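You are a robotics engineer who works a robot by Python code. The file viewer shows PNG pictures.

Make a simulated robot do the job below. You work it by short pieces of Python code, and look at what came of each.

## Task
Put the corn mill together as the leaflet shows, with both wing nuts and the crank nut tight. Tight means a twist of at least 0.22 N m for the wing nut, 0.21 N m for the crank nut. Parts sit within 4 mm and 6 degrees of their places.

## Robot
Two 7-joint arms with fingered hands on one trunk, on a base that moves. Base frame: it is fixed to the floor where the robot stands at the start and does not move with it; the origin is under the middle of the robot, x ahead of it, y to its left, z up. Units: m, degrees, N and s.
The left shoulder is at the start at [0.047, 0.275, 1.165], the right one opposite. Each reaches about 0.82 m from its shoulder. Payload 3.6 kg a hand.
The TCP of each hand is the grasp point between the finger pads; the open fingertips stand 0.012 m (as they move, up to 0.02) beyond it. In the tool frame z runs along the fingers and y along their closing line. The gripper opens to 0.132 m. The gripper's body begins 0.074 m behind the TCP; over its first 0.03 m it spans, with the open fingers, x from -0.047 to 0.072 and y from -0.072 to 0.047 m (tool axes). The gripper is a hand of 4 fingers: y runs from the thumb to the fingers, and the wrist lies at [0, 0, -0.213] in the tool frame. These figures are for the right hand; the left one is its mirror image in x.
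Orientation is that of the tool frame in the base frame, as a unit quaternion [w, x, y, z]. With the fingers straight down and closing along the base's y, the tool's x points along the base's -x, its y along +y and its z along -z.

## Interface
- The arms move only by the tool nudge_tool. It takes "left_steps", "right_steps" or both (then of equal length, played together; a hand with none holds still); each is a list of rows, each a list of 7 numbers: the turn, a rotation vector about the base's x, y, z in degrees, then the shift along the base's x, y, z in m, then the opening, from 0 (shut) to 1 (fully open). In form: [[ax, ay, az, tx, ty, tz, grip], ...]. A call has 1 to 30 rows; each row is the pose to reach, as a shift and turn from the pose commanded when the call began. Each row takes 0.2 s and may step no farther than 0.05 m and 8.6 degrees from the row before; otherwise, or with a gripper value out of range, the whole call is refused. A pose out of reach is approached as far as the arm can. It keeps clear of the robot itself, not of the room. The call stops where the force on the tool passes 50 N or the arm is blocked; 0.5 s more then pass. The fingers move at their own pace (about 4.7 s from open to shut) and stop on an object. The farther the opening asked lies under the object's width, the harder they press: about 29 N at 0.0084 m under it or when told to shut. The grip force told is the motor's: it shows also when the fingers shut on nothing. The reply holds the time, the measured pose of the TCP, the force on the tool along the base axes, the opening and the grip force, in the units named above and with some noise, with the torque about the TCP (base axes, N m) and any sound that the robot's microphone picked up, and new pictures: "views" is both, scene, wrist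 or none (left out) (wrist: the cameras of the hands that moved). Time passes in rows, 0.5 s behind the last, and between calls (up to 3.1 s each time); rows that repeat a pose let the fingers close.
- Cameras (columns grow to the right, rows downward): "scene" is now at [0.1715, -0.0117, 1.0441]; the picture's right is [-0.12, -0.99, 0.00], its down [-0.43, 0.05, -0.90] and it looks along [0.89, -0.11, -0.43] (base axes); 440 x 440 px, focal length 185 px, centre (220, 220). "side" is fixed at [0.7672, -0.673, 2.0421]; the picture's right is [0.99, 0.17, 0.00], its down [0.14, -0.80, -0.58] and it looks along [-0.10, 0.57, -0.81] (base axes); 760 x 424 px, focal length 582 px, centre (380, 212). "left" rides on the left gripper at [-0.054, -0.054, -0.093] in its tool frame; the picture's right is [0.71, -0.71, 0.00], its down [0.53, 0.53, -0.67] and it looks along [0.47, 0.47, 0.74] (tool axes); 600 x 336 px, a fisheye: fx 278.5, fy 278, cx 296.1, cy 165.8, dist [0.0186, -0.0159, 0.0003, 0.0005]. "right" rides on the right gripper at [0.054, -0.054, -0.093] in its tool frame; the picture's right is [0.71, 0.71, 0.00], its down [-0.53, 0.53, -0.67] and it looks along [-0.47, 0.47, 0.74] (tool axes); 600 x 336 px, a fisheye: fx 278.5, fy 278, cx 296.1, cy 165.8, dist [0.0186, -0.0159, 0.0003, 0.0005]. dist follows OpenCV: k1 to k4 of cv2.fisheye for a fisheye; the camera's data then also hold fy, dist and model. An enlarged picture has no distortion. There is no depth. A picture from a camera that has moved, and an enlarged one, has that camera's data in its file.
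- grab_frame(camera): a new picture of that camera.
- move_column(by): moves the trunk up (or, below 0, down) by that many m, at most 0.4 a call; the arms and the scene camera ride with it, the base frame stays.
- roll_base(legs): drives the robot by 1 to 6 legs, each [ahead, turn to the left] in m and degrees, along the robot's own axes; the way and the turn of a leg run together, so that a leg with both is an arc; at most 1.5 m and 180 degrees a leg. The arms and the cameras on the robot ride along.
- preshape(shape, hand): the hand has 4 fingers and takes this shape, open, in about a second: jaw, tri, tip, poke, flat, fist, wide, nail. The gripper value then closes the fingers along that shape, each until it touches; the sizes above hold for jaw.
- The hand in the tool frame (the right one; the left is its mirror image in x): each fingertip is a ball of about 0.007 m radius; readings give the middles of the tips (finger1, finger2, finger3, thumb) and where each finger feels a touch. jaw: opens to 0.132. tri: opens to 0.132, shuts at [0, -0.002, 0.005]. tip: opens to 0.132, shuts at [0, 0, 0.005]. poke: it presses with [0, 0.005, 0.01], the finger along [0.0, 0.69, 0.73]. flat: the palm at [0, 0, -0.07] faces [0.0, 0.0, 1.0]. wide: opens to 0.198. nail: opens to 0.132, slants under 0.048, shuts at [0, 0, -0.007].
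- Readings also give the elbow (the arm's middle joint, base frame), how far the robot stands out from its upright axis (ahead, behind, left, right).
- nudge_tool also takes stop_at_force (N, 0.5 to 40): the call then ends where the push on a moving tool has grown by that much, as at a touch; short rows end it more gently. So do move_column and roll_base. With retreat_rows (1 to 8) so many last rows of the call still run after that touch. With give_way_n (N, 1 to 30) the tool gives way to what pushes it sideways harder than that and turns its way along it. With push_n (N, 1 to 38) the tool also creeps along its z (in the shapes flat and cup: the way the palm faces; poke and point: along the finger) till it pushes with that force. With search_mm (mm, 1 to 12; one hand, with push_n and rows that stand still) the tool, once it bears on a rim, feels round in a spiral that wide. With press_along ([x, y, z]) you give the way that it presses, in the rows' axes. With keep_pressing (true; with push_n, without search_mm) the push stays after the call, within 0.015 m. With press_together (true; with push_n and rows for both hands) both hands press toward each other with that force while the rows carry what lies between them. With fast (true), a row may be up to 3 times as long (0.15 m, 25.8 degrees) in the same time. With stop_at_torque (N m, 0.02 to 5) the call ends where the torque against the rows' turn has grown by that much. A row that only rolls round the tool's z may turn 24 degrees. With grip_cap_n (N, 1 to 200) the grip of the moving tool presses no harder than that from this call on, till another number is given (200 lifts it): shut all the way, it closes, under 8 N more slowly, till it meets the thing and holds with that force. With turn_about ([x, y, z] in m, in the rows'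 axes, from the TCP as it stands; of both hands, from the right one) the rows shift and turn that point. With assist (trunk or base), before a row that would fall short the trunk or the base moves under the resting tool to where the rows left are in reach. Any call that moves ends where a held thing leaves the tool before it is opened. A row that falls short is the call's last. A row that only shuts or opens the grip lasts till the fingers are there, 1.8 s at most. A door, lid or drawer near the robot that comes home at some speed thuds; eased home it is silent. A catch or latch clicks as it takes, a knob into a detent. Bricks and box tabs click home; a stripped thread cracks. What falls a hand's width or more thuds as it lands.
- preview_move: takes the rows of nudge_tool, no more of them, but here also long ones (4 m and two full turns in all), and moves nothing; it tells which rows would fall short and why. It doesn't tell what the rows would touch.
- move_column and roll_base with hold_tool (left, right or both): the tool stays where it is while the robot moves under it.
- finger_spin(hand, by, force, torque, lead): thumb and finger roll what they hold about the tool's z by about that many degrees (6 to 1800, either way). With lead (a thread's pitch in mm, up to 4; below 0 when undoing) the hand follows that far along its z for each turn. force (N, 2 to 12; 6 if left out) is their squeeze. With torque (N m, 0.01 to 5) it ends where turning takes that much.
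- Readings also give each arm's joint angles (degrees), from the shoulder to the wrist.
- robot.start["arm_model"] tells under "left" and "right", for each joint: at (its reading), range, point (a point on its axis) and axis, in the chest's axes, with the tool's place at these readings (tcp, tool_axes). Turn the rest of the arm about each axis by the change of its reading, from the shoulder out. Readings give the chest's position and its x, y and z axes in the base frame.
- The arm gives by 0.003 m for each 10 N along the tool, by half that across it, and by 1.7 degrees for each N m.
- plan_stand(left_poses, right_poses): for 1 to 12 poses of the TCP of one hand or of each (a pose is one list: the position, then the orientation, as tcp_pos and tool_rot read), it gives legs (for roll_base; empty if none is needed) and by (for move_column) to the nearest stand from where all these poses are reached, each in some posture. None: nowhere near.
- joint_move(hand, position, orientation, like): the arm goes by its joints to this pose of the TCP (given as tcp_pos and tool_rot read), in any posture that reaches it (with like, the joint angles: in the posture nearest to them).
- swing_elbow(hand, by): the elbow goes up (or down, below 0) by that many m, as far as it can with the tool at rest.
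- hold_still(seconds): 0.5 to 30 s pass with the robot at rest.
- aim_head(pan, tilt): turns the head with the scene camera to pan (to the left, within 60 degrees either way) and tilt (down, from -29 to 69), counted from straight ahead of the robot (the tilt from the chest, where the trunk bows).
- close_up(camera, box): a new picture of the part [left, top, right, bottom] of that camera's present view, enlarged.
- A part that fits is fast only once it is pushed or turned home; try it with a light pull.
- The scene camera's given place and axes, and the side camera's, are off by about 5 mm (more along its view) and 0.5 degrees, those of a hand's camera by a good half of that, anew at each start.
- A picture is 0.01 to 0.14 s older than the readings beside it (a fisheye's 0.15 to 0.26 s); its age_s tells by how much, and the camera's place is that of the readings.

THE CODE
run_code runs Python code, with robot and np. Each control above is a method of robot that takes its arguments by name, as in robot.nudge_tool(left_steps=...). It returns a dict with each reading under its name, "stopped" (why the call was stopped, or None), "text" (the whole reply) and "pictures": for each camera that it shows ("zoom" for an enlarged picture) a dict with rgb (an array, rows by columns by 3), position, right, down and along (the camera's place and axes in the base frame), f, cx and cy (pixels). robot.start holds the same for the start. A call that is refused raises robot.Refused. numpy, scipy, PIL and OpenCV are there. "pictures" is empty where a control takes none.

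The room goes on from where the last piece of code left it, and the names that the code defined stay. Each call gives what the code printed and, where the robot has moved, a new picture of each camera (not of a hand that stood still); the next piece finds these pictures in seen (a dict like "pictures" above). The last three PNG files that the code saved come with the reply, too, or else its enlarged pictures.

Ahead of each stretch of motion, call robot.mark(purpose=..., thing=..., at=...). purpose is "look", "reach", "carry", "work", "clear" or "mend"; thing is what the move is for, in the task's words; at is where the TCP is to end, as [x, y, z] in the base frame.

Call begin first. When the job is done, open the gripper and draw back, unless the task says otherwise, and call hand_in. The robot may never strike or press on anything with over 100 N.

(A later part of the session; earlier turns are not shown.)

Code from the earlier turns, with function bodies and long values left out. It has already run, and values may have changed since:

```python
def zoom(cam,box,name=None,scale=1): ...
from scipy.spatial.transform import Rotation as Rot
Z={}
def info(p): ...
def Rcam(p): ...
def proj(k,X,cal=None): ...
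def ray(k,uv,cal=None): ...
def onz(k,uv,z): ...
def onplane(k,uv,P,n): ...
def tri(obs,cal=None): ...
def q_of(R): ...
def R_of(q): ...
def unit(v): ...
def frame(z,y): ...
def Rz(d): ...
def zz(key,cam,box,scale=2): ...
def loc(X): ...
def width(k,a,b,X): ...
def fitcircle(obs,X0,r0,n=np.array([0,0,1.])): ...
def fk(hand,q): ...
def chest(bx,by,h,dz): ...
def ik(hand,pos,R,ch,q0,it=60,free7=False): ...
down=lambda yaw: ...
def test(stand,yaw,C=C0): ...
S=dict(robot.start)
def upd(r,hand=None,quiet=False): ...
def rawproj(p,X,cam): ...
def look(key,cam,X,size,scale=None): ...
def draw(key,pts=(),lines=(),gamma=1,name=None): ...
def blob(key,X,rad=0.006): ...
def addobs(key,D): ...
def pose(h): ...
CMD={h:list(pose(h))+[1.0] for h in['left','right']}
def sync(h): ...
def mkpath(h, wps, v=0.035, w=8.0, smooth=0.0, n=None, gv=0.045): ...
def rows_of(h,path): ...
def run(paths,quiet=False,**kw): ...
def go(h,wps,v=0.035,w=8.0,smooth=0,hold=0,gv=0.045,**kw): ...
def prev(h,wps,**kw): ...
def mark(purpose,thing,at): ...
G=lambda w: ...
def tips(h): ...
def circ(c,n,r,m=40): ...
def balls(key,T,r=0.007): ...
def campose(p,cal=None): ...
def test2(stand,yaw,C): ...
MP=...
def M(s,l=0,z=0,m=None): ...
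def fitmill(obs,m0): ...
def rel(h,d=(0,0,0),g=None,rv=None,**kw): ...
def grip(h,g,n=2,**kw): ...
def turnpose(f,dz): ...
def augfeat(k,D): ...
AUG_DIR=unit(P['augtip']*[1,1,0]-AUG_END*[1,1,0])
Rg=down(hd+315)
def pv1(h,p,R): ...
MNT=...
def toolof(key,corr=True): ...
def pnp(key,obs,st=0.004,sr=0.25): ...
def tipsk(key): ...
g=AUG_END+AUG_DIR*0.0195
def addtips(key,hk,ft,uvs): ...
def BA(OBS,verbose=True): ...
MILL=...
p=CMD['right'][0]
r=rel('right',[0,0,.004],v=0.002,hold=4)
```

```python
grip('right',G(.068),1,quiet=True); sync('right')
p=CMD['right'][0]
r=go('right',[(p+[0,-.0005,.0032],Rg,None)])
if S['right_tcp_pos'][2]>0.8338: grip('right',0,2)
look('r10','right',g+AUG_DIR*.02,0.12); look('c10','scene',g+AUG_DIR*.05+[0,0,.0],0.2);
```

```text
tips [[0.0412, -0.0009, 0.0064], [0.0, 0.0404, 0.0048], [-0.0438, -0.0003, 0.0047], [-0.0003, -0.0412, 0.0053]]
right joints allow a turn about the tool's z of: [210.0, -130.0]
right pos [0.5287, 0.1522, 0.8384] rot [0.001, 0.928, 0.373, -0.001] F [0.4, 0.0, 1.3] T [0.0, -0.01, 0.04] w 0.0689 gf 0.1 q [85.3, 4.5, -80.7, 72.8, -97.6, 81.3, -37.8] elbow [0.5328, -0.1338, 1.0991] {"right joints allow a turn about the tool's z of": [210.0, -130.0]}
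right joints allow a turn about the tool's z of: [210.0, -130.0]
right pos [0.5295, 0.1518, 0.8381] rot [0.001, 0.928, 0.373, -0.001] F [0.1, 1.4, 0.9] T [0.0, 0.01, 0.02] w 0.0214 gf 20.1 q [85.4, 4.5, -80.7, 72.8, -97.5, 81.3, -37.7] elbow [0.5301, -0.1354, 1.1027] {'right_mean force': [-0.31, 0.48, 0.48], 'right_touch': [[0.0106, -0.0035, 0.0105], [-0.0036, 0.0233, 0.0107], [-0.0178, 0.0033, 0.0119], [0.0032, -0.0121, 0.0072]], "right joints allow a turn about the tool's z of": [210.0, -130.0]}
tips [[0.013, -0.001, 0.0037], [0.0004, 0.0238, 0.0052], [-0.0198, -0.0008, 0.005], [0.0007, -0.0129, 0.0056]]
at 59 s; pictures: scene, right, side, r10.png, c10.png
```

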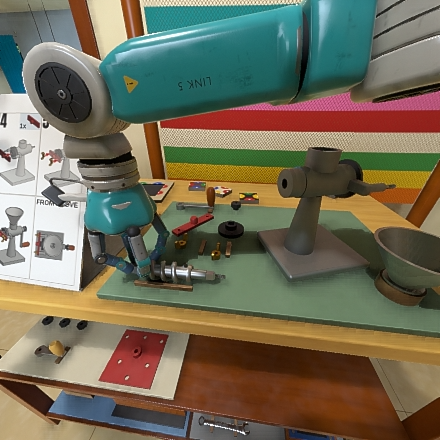

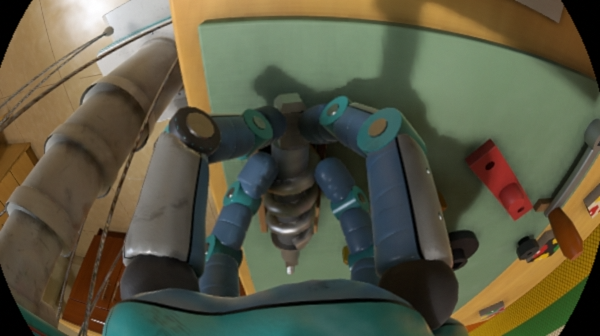

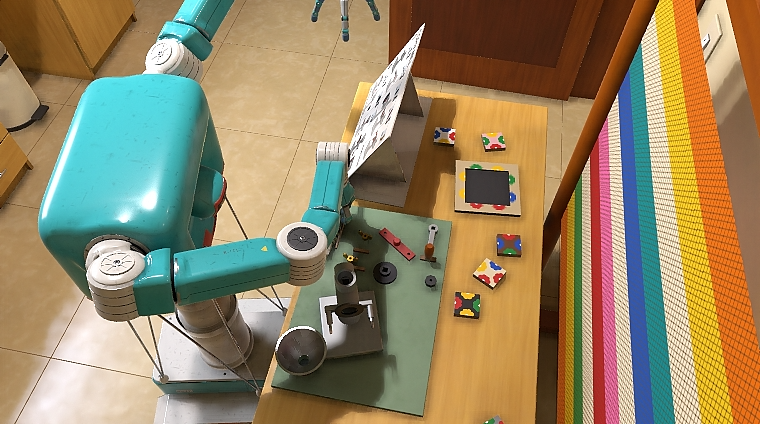

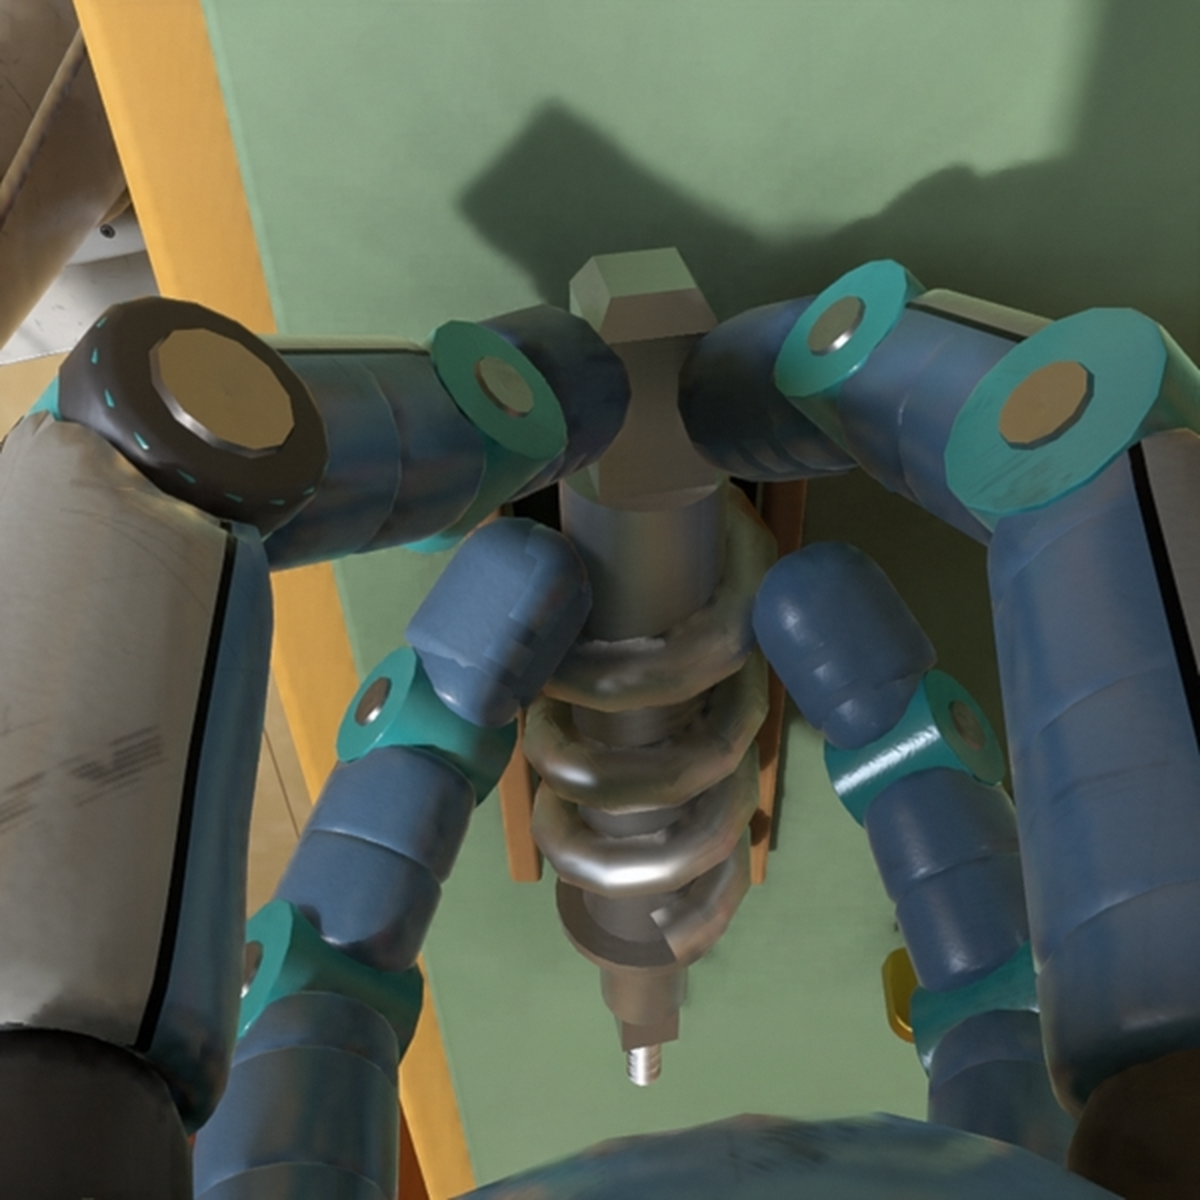

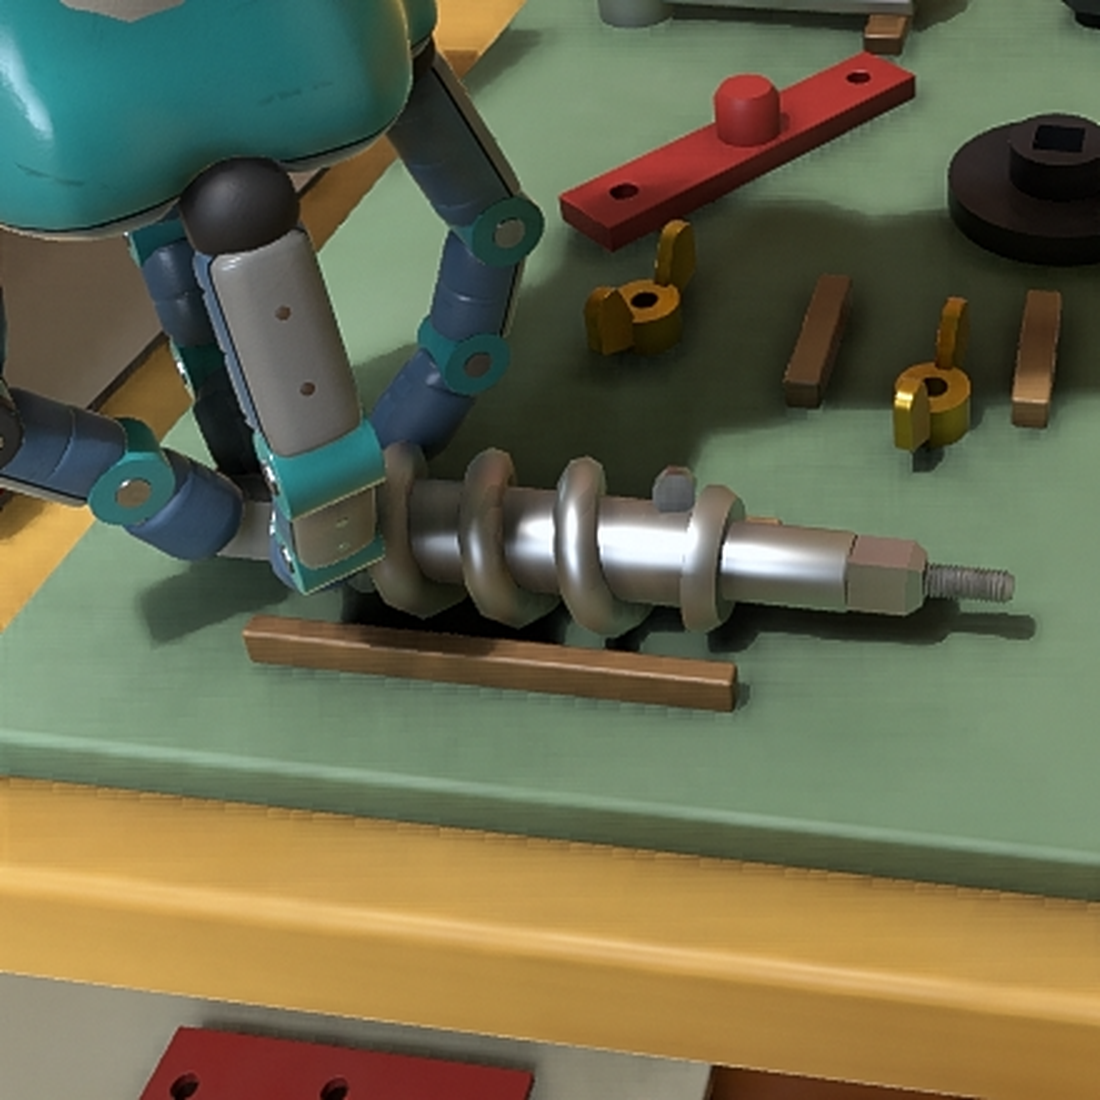

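```python
CMD['right'][0]=np.array([0.5291,0.1520,0.8383]); CMD['right'][1]=pose('right')[1]
grip('right',G(.064),1,quiet=True)
r=go('right',[([0.5291,0.1512,0.8340],None,None)])
look('r10','right',g+AUG_DIR*.02,0.12); look('c10','scene',g+AUG_DIR*.05+[0,0,.0],0.2);
```

```text
tips [[0.0383, -0.0004, 0.0056], [0.0001, 0.0388, 0.0049], [-0.0392, 0.0001, 0.0053], [0.0003, -0.0388, 0.0048]]
right joints allow a turn about the tool's z of: [210.0, -130.0]
right pos [0.5285, 0.1509, 0.8352] rot [0.001, 0.928, 0.373, -0.001] F [0.9, 0.2, -0.2] T [0.03, 0.02, 0.02] w 0.0647 gf 0.1 q [84.9, 4.5, -81.1, 72.8, -97.8, 80.9, -37.7] elbow [0.5253, -0.1366, 1.0991] {"right joints allow a turn about the tool's z of": [210.0, -130.0]}
at 61 s; pictures: scene, right, side, r10.png, c10.png
```

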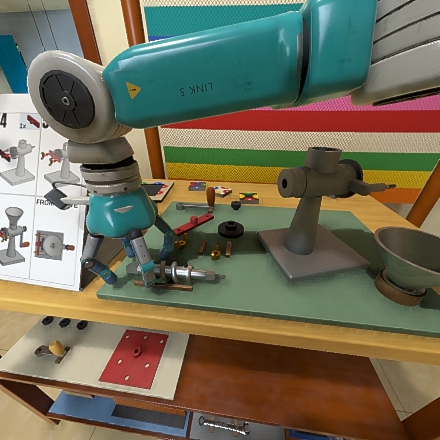

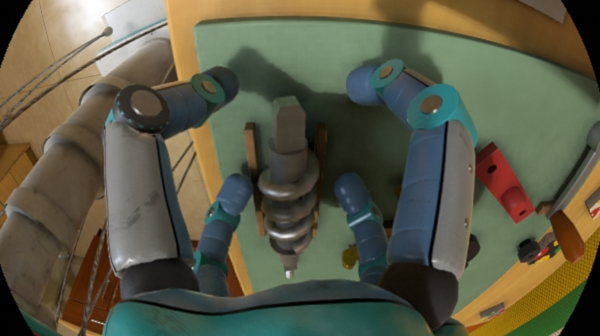

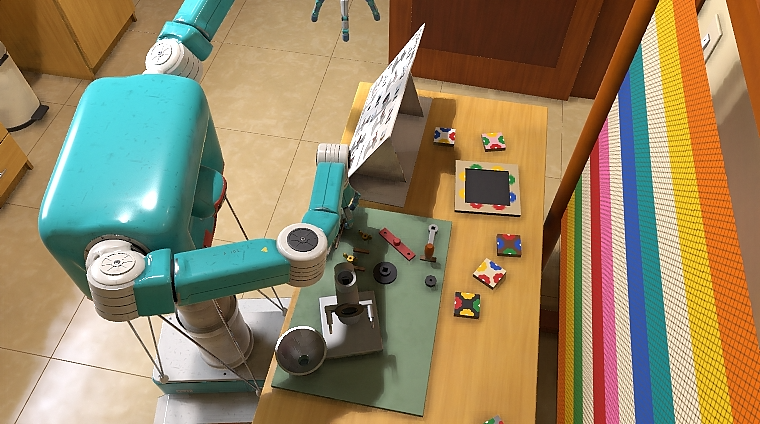

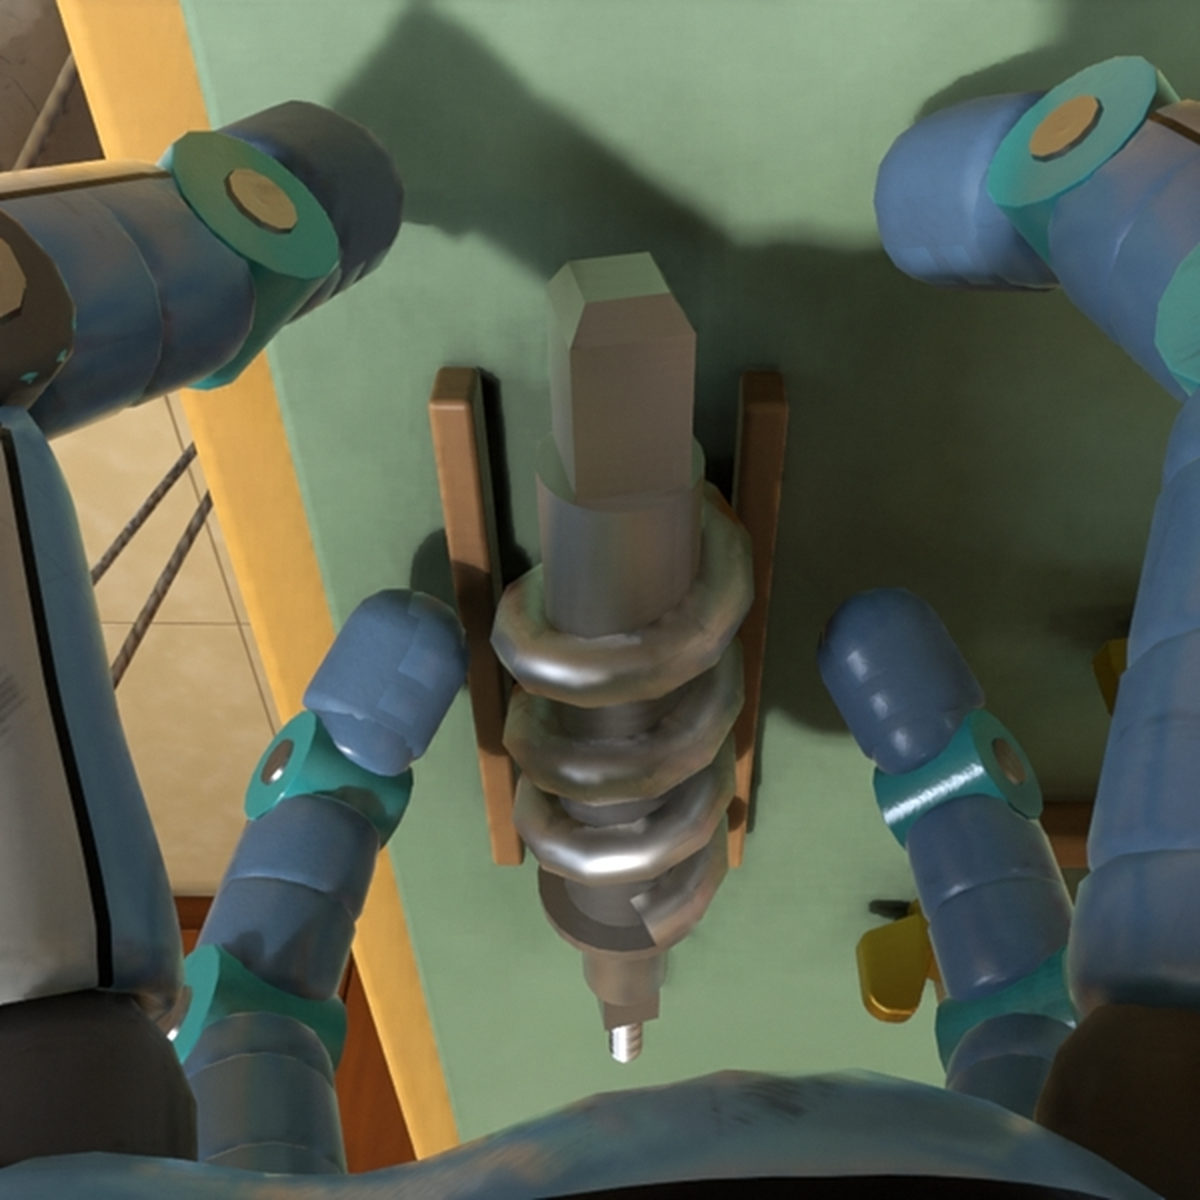

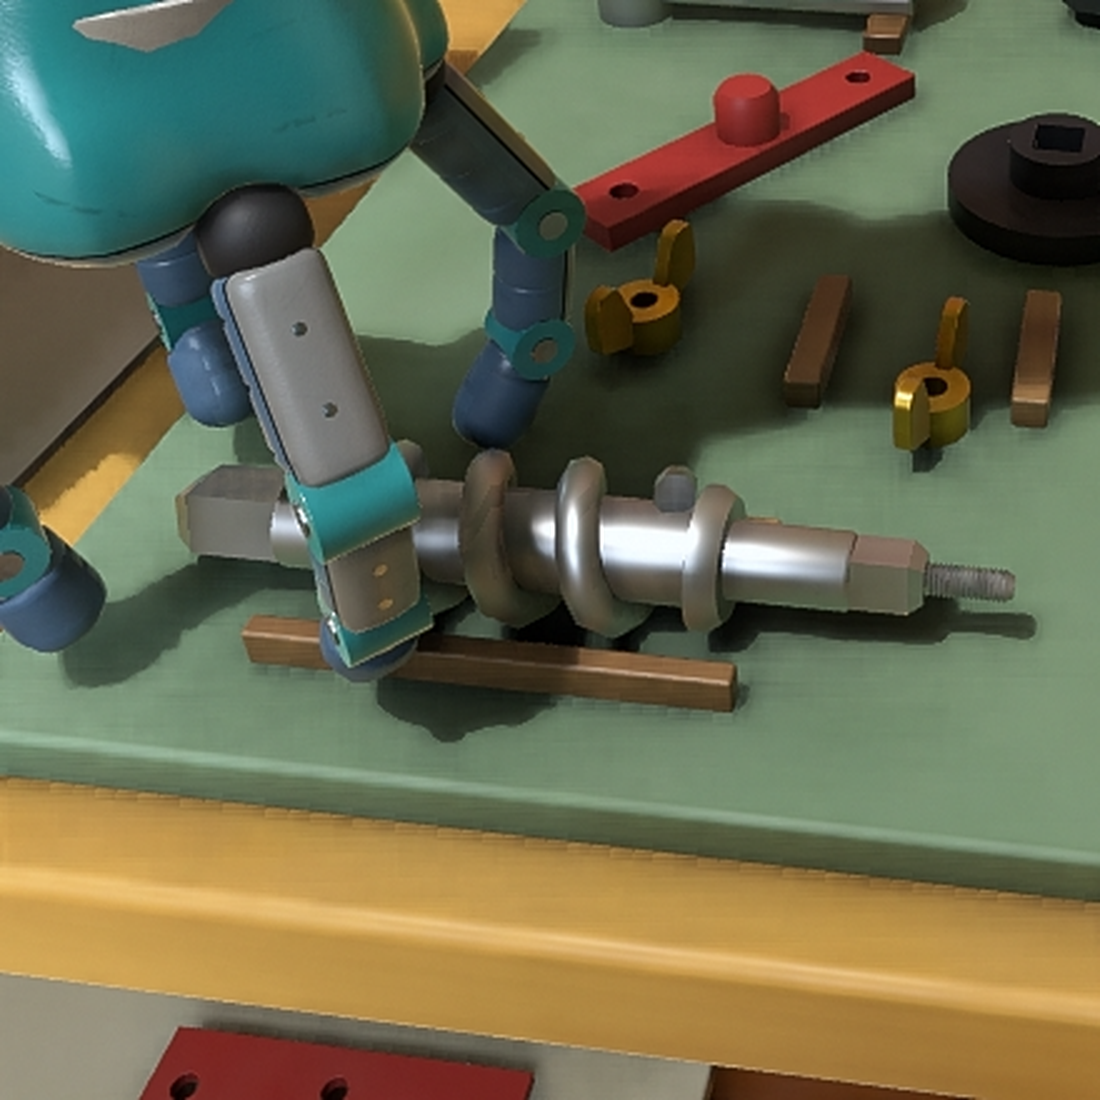

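```python
LT,e=tri(dict(s0=(388,137),c0=(78,121))); LB,e2=tri(dict(s0=(334,192),c0=(75,267))); print(LT,e,LB,e2)
p,R,_=CMD['right']; Rt=Rot.from_rotvec(np.radians(6)*np.cross(AUG_DIR,[0,0,1])).as_matrix(); piv=p+AUG_DIR*.022+[0,0,-.006]
p2=piv+Rt@(p-piv)+[.001,0,0]; R2=Rt@R; cam=p2+R2@MNT['right'][0]; n=unit([-(LT-LB)[2],0,(LT-LB)[0]])
print(p2-p,cam,'clear',(cam-LB)@n,'wrist',p2-R2[:,2]*.213,(p2-R2[:,2]*.213-LB)@n)
if (cam-LB)@n>0.024 and p2[2]<p[2]:
    r=go('right',[(p2,R2,None)],w=3,stop_at_force=3)
    if not r['stopped']: grip('right',0,2)
    look('r10','right',g+AUG_DIR*.02,0.12); look('c10','scene',g+AUG_DIR*.05+[0,0,.0],0.2);
```

```text
[0.641  0.2239 1.0618] [0.7, 0.7] [0.4965 0.238  0.8002] [3.1, 3.1]
[ 0.001   0.0005 -0.0023] [0.532  0.2376 0.916 ] clear 0.0248477745266229 wrist [0.5309 0.1745 1.0434] 0.08748236494087903
right joints allow a turn about the tool's z of: [210.0, -130.0]
right pos [0.532, 0.1517, 0.832] rot [0.051, 0.926, 0.373, -0.021] F [-0.3, 0.3, 0.0] T [0.04, 0.0, 0.0] w 0.0647 gf 0.0 q [86.8, -0.4, -82.3, 64.5, -95.6, 85.6, -40.7] elbow [0.5157, -0.1102, 1.102] {"right joints allow a turn about the tool's z of": [210.0, -130.0]}
right joints allow a turn about the tool's z of: [210.0, -130.0]
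right pos [0.5317, 0.1518, 0.832] rot [0.051, 0.926, 0.373, -0.021] F [-0.4, -0.8, -0.4] T [-0.06, 0.01, -0.01] w 0.0291 gf 29.6 q [86.8, -0.5, -82.2, 64.5, -95.5, 85.6, -40.8] elbow [0.5182, -0.1088, 1.1022] {'right_mean force': [-0.34, 0.24, 0.13], 'right_touch': [[0.0053, -0.0014, 0.0029], [-0.0035, 0.0089, 0.0042], [-0.0223, 0.0033, 0.0043], [0.0015, -0.0168, 0.0039]], "right joints allow a turn about the tool's z of": [210.0, -130.0]}
tips [[0.0074, 0.0005, 0.0029], [-0.0005, 0.0118, -0.0004], [-0.0242, -0.0008, 0.0018], [0.0004, -0.0186, 0.0041]]
at 65 s; pictures: scene, right, side, r10.png, c10.png
```

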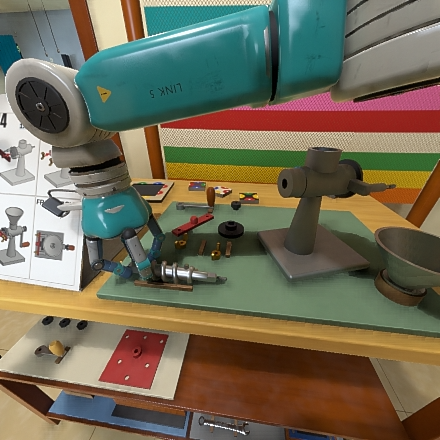

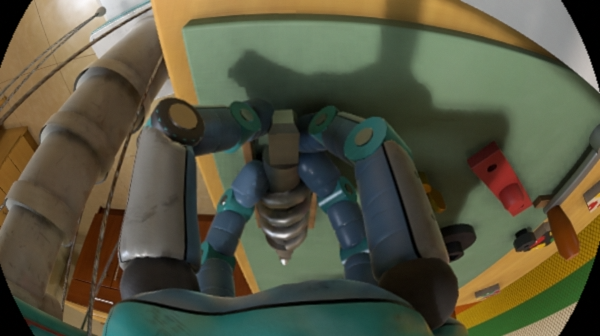

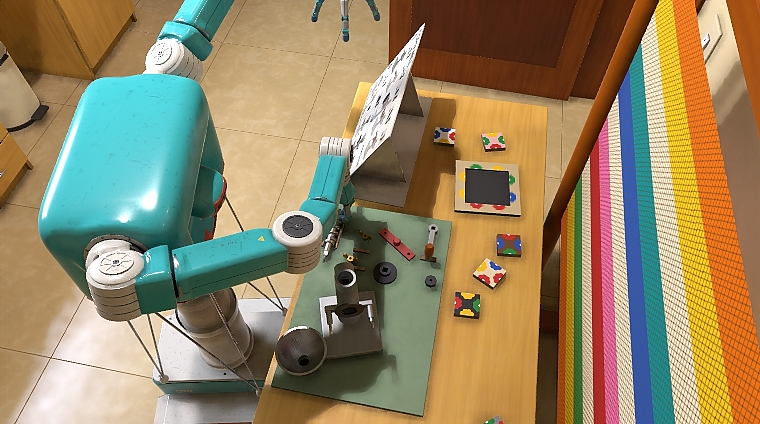

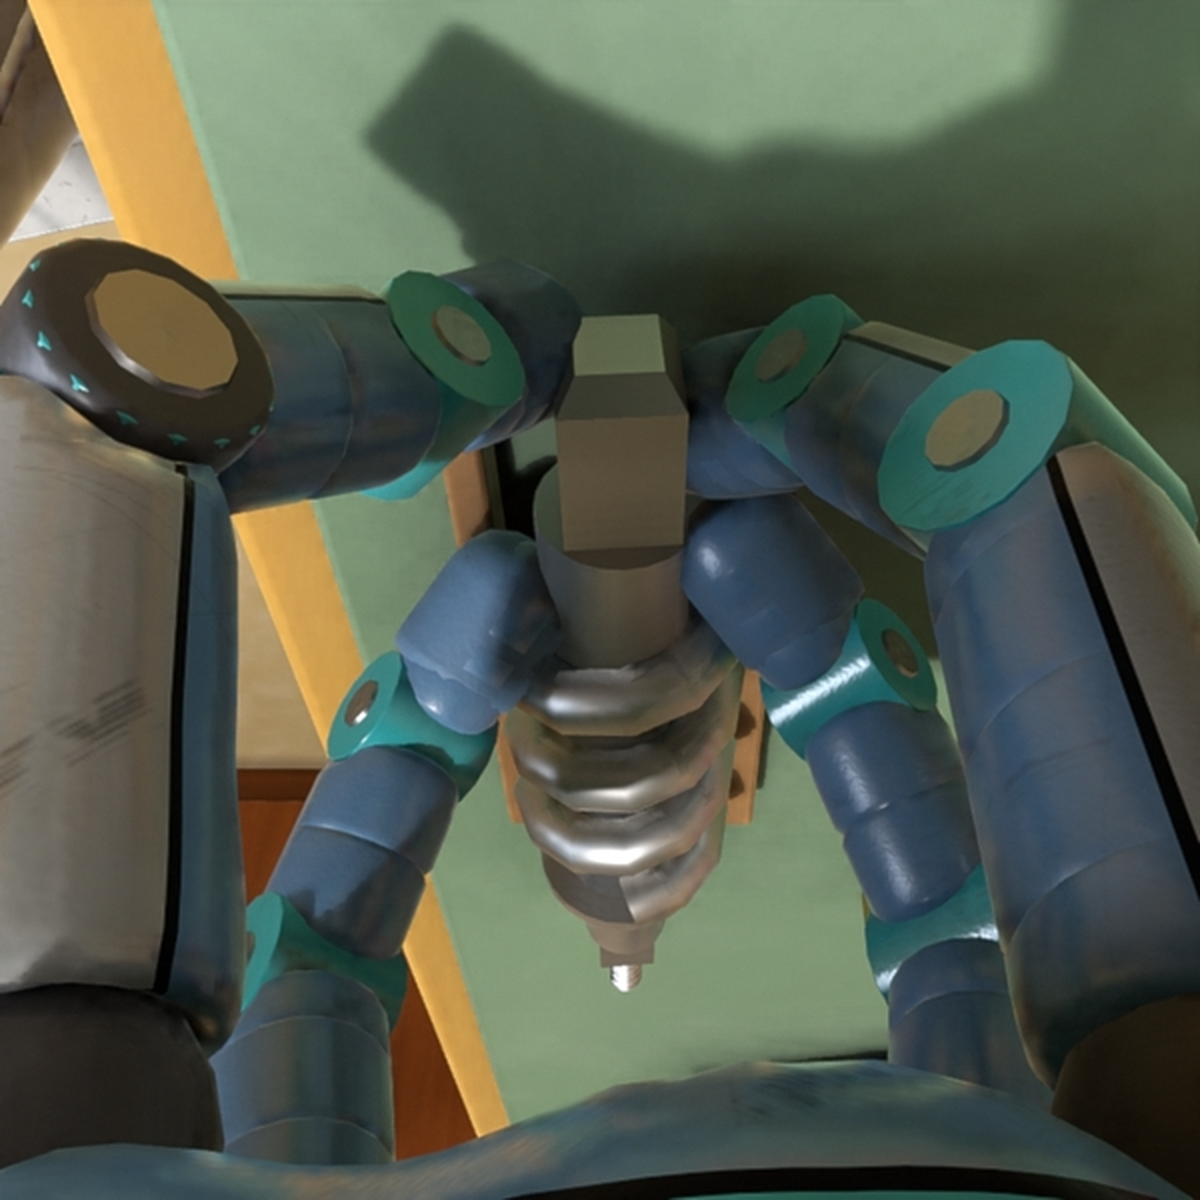

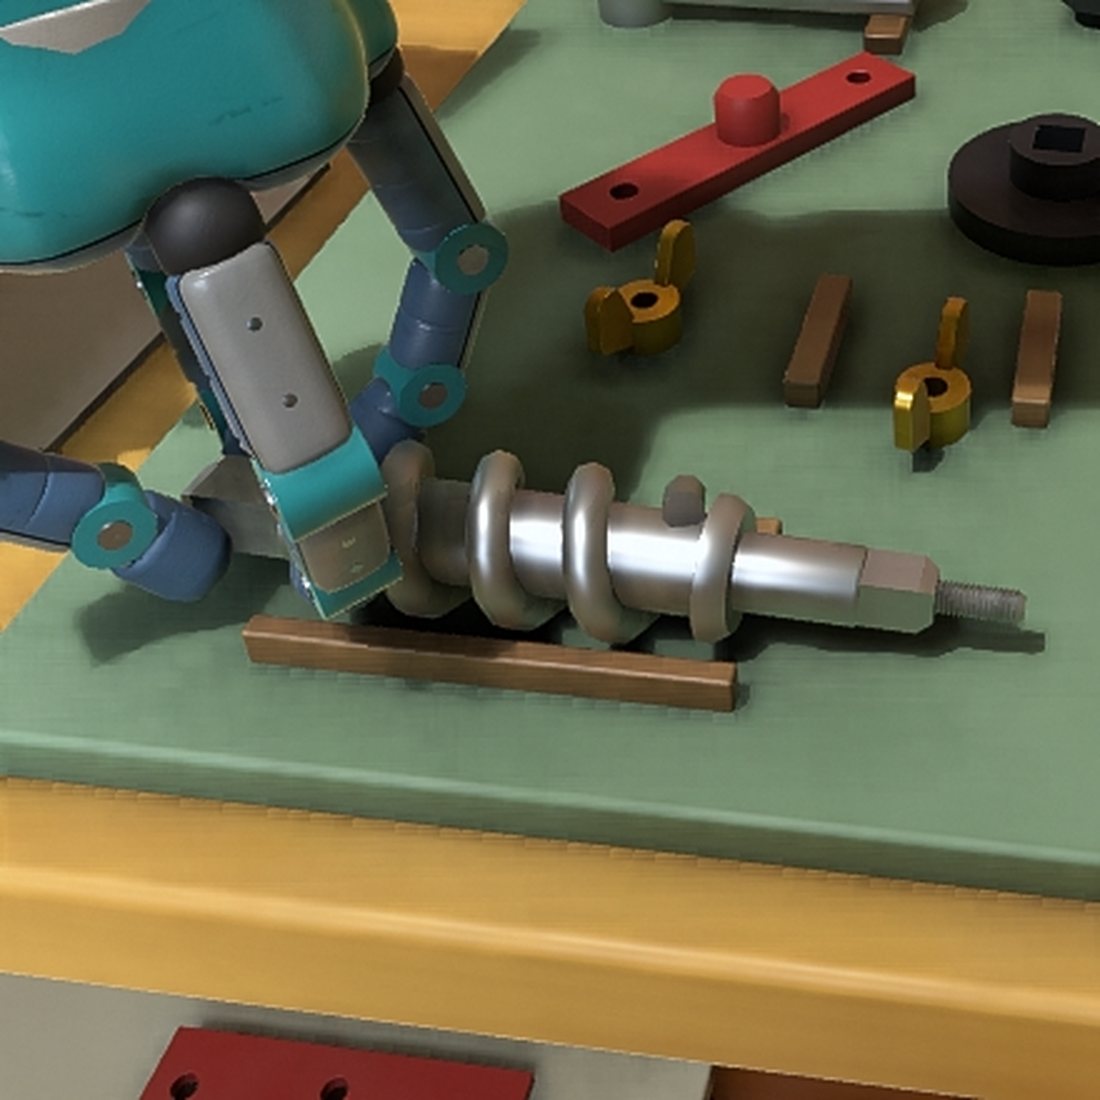

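```python
mark('carry','auger',M(0.09))
r=rel('right',[-.002,-.002,.022],v=0.006); print(S['right_fingertips'])
look('r11','right',pose('right')[0]+AUG_DIR*.02-[0,0,.006],0.12); look('c11','scene',g+AUG_DIR*.05+[0,0,.02],0.2);
```

```text
right joints allow a turn about the tool's z of: [210.0, -130.0]
right pos [0.5287, 0.1487, 0.856] rot [0.052, 0.926, 0.374, -0.021] F [0.7, 0.3, -3.2] T [0.15, 0.02, 0.0] w 0.0291 gf 28.4 q [88.7, 1.2, -80.7, 67.6, -94.2, 87.4, -39.1] elbow [0.5218, -0.1142, 1.1147] {'right_touch': [[0.0052, -0.0017, 0.0031], [-0.0029, 0.0086, 0.0051], [-0.0224, 0.0024, 0.0045], [0.0022, -0.0167, 0.0042]], "right joints allow a turn about the tool's z of": [210.0, -130.0]}
[[0.0074, 0.0005, 0.0029], [-0.0005, 0.0122, 0.0015], [-0.0241, -0.0001, 0.0032], [0.0004, -0.0186, 0.0041]]
at 66 s; pictures: scene, right, side, r11.png, c11.png
```

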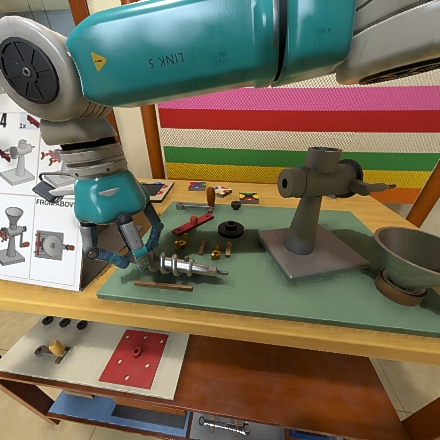

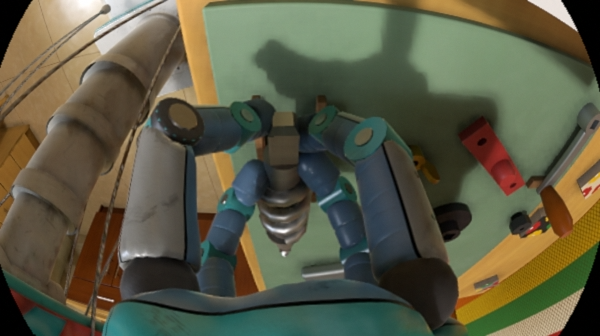

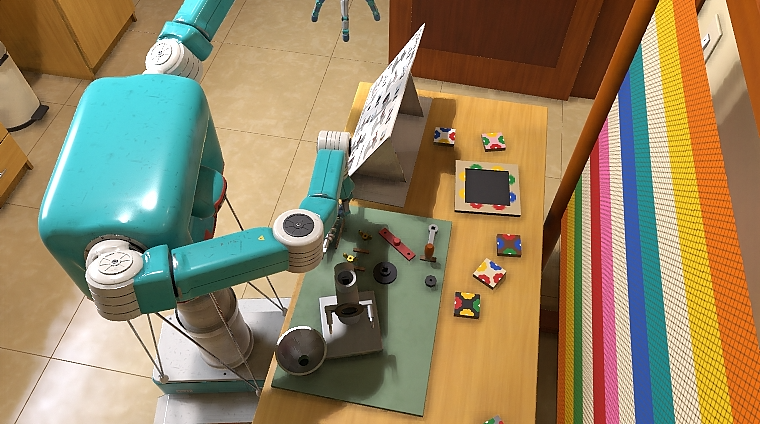

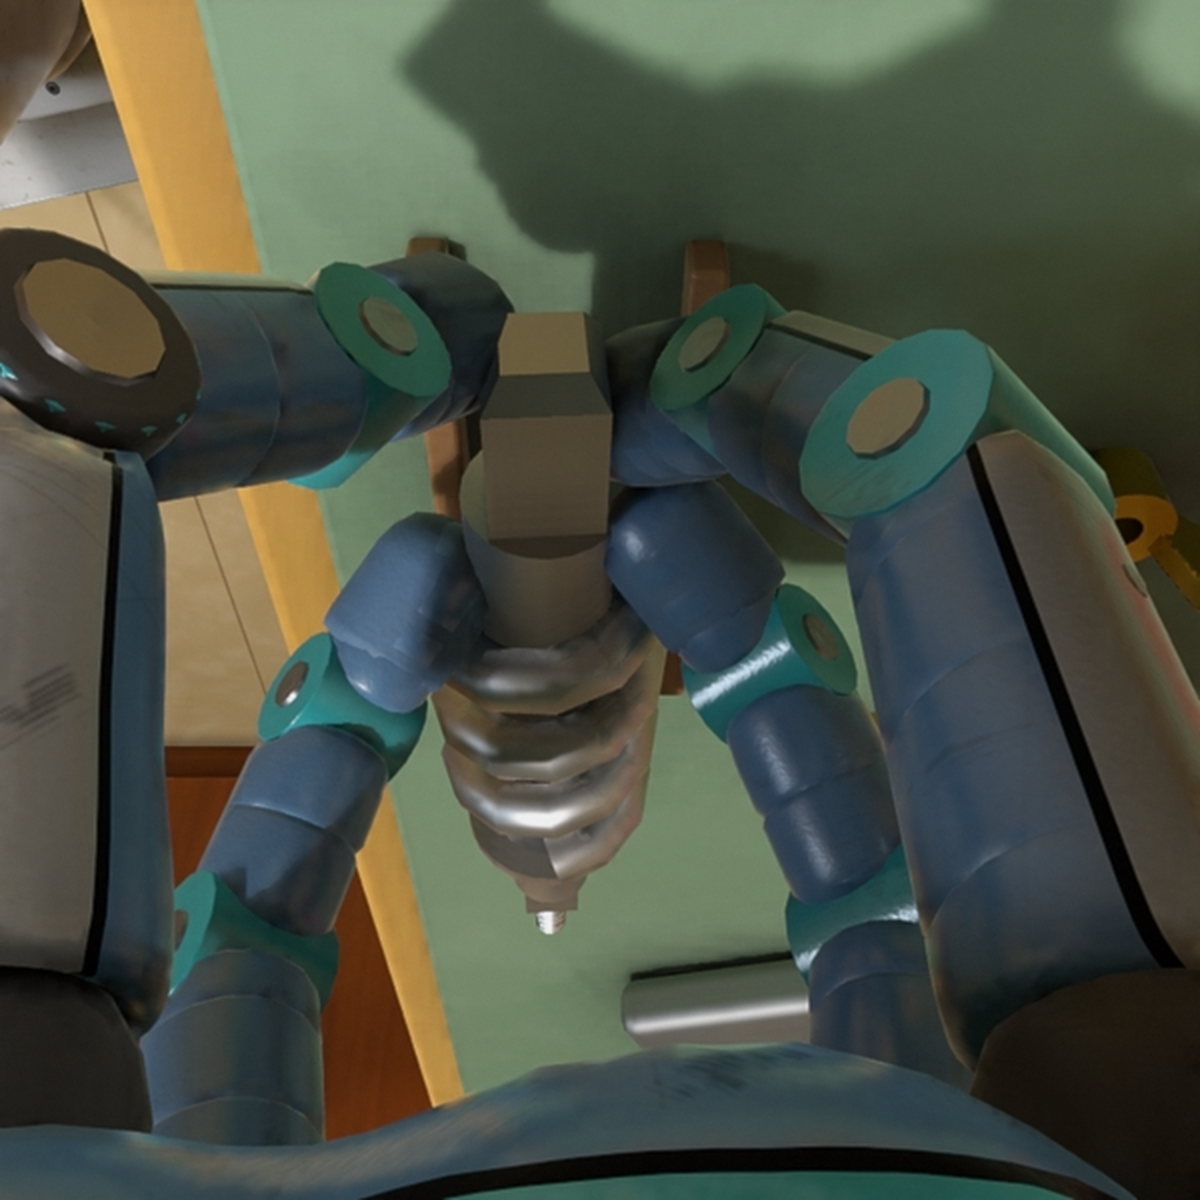

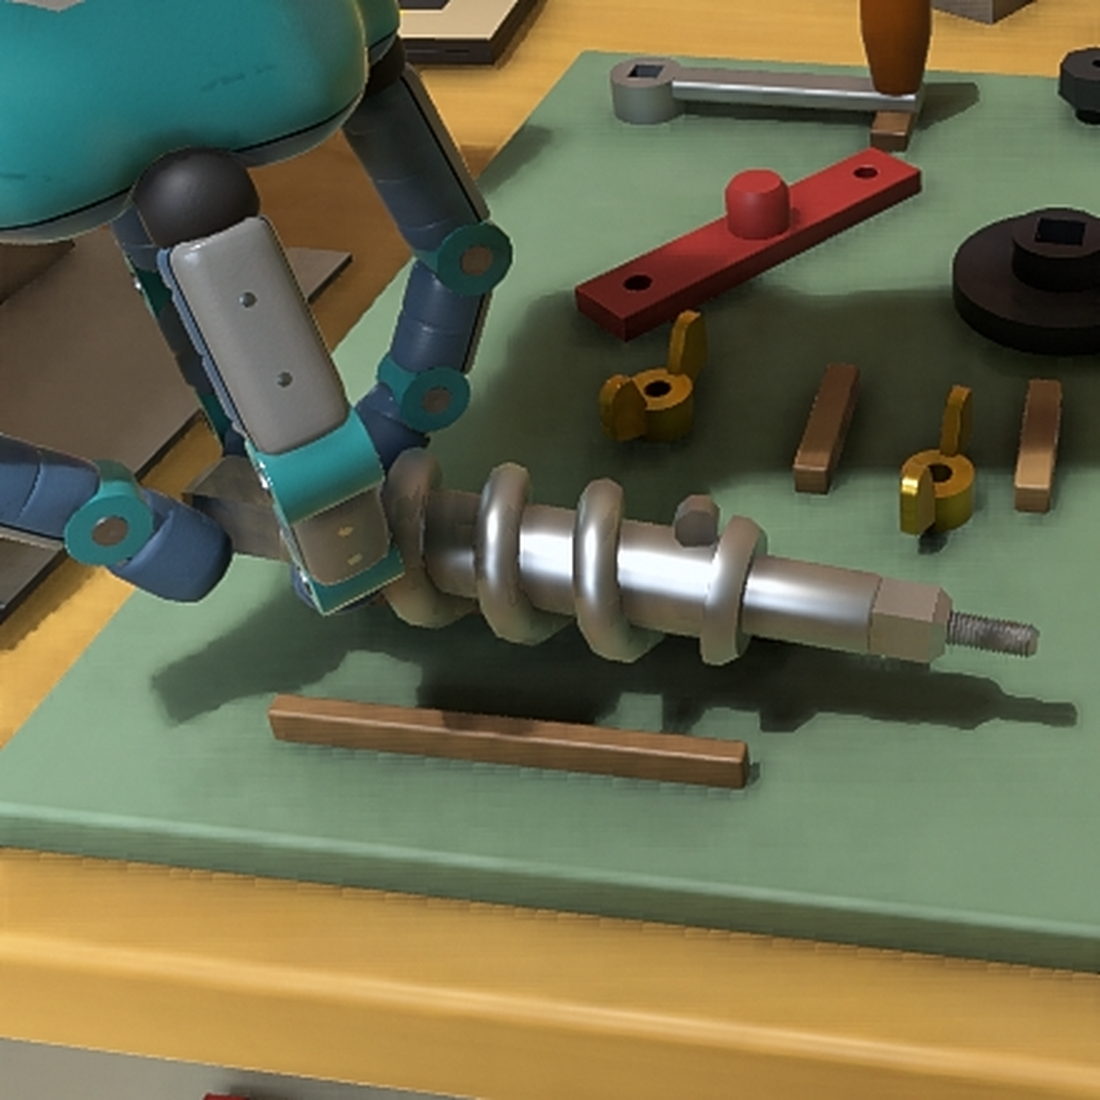

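```python
Z['r11']['grp']='g9'; Z['c11']['grp']='h9'
tip,e=tri(dict(r11=(549,925),c11=(1037,641))); o,d=ray('r11',(545,343))
ts=np.linspace(.08,.13,500); end=o+d*ts[np.argmin([abs(np.linalg.norm(o+d*t-tip)-.156) for t in ts])]
end2,e2=tri(dict(r11=(481,419),c11=(196,495))); print(tip,e,end,end2,e2)
end=onz('r11',(545,343),end2[2]-.006); ad=unit(tip-end); print(end,ad,np.linalg.norm(tip-end))
a=Rz(MILL[2])@[1,0,0]; l=np.cross([0,0,1],a)
hd=np.degrees(np.arctan2(ad[1],ad[0])); dy=(MILL[2]+180-360)-hd; droop=-np.degrees(np.arcsin(ad[2])); print(dy,droop)
R0=CMD['right'][1]; Rl=Rot.from_rotvec(np.radians(droop)*unit(np.cross(ad,[0,0,1]))).as_matrix()@R0
wr=[([.545,.12,.95],Rz(dy*.1)@R0,None),([.60,.03,1.055],Rz(dy*.35)@R0,None),([.66,-.18,1.06],Rz(dy*.72)@Rl,None),(M(.215,0,.09),Rz(dy*.96)@Rl,None),(M(.212,0,.012),Rz(dy)@Rl,None)]
prev('right',wr,v=.028,w=6.5); print(len(mkpath('right',wr,v=.028,w=6.5)))
```

```text
[0.5148 0.0111 0.8396] [0.5, 0.5] [0.5222 0.1664 0.852 ] [0.5171 0.1619 0.858 ] [0.9, 0.9]
[0.5222 0.1664 0.852 ] [-0.0478 -0.9957 -0.0792] 0.15595960431856273
-159.14478688988765 4.540346773520482
every row is in reach
right fingertips at the last pose, as now bent (base frame): [[0.67, -0.322, 0.959], [0.662, -0.311, 0.963], [0.683, -0.294, 0.963], [0.69, -0.323, 0.956]]
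28
at 66 s; pictures: scene, side
```

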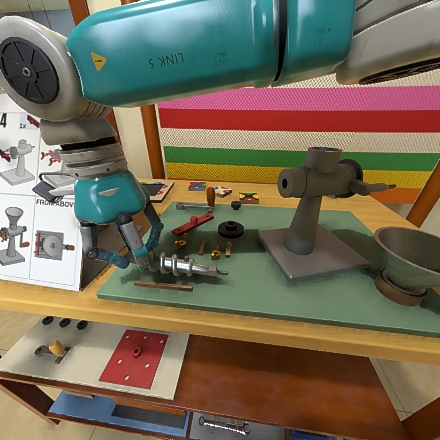

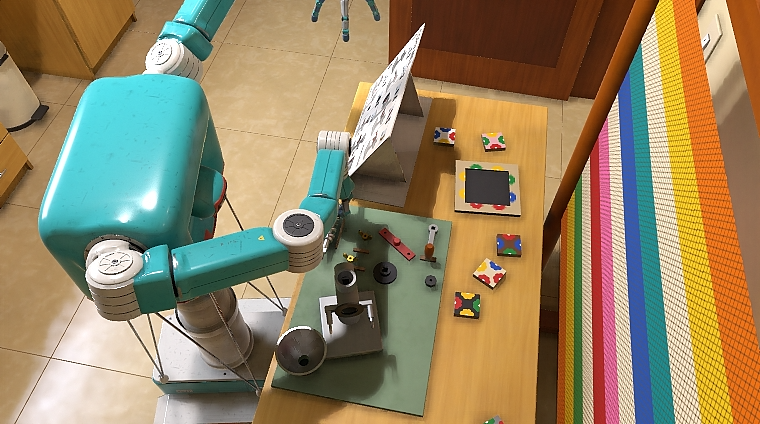

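```python
path=mkpath('right',wr,v=.028,w=6.5,smooth=1)
pt,Rt_=toolof('r11'); AT=[Rt_.T@(x-pt) for x in(end,tip)]; print(AT)
def milldist(X):
    q=Rz(-MILL[2])@(X-M(0)); d1=np.hypot(max(0,-.053-q[0],q[0]-.052),max(0,np.hypot(q[1],q[2])-.03)); d2=np.hypot(max(0,np.hypot(q[0],q[1])-.022),max(0,q[2]-.046))
    d3=np.hypot(max(0,.037-q[0],q[0]-.097),max(0,np.hypot(abs(q[1])-.042,q[2])-.008)); return min(d1,d2,d3)
cl=[min(milldist(p+R@(AT[0]+(AT[1]-AT[0])*f))-(.016 if f<.7 else .005) for f in np.linspace(0,1,12)) for p,R,_ in path]; print(np.round(cl,3))
if min(cl)>0.012:
    upd(robot.aim_head(pan=-33,tilt=22),quiet=True)
    r=run({'right':path}); print(S['right_fingertips'])
    look('r12','right',M(.12),0.13); look('c12','scene',M(.13),0.24); look('s12','side',M(.11),0.28)
    for k in['r12','c12','s12']: draw(k,[M(*v) for v in MP.values()],[circ(M(.052),a,.017),circ(M(.052),a,.03)])
```

```text
[array([ 0.0091, -0.0141, -0.0006]), array([-0.1026,  0.0909,  0.0284])]
[0.108 0.096 0.088 0.084 0.085 0.087 0.084 0.082 0.083 0.083 0.076 0.066
 0.059 0.05  0.043 0.043 0.043 0.044 0.045 0.045 0.047 0.052 0.05  0.052
 0.051 0.035 0.017 0.015]
right joints allow a turn about the tool's z of: [110.0, -240.0]
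right pos [0.6746, -0.3161, 0.9622] rot [0.02, -0.534, 0.84, 0.091] F [-0.7, -0.2, -3.6] T [-0.1, 0.02, 0.01] w 0.029 gf 29.2 q [74.1, 84.7, -72.6, 98.2, -71.4, 79.7, 64.3] elbow [0.4481, -0.5179, 1.2053] {'right_touch': [[0.0041, -0.0014, 0.0027], [-0.0026, 0.0088, 0.0058], [-0.0217, 0.003, 0.0039], [0.0021, -0.0157, 0.0042]], "right joints allow a turn about the tool's z of": [110.0, -240.0]}
[[0.0074, 0.0005, 0.0029], [-0.0005, 0.0122, 0.0015], [-0.0241, -0.0001, 0.0032], [0.0004, -0.0186, 0.0041]]
at 74 s; pictures: scene, right, side, r12.png, c12.png, s12.png
```

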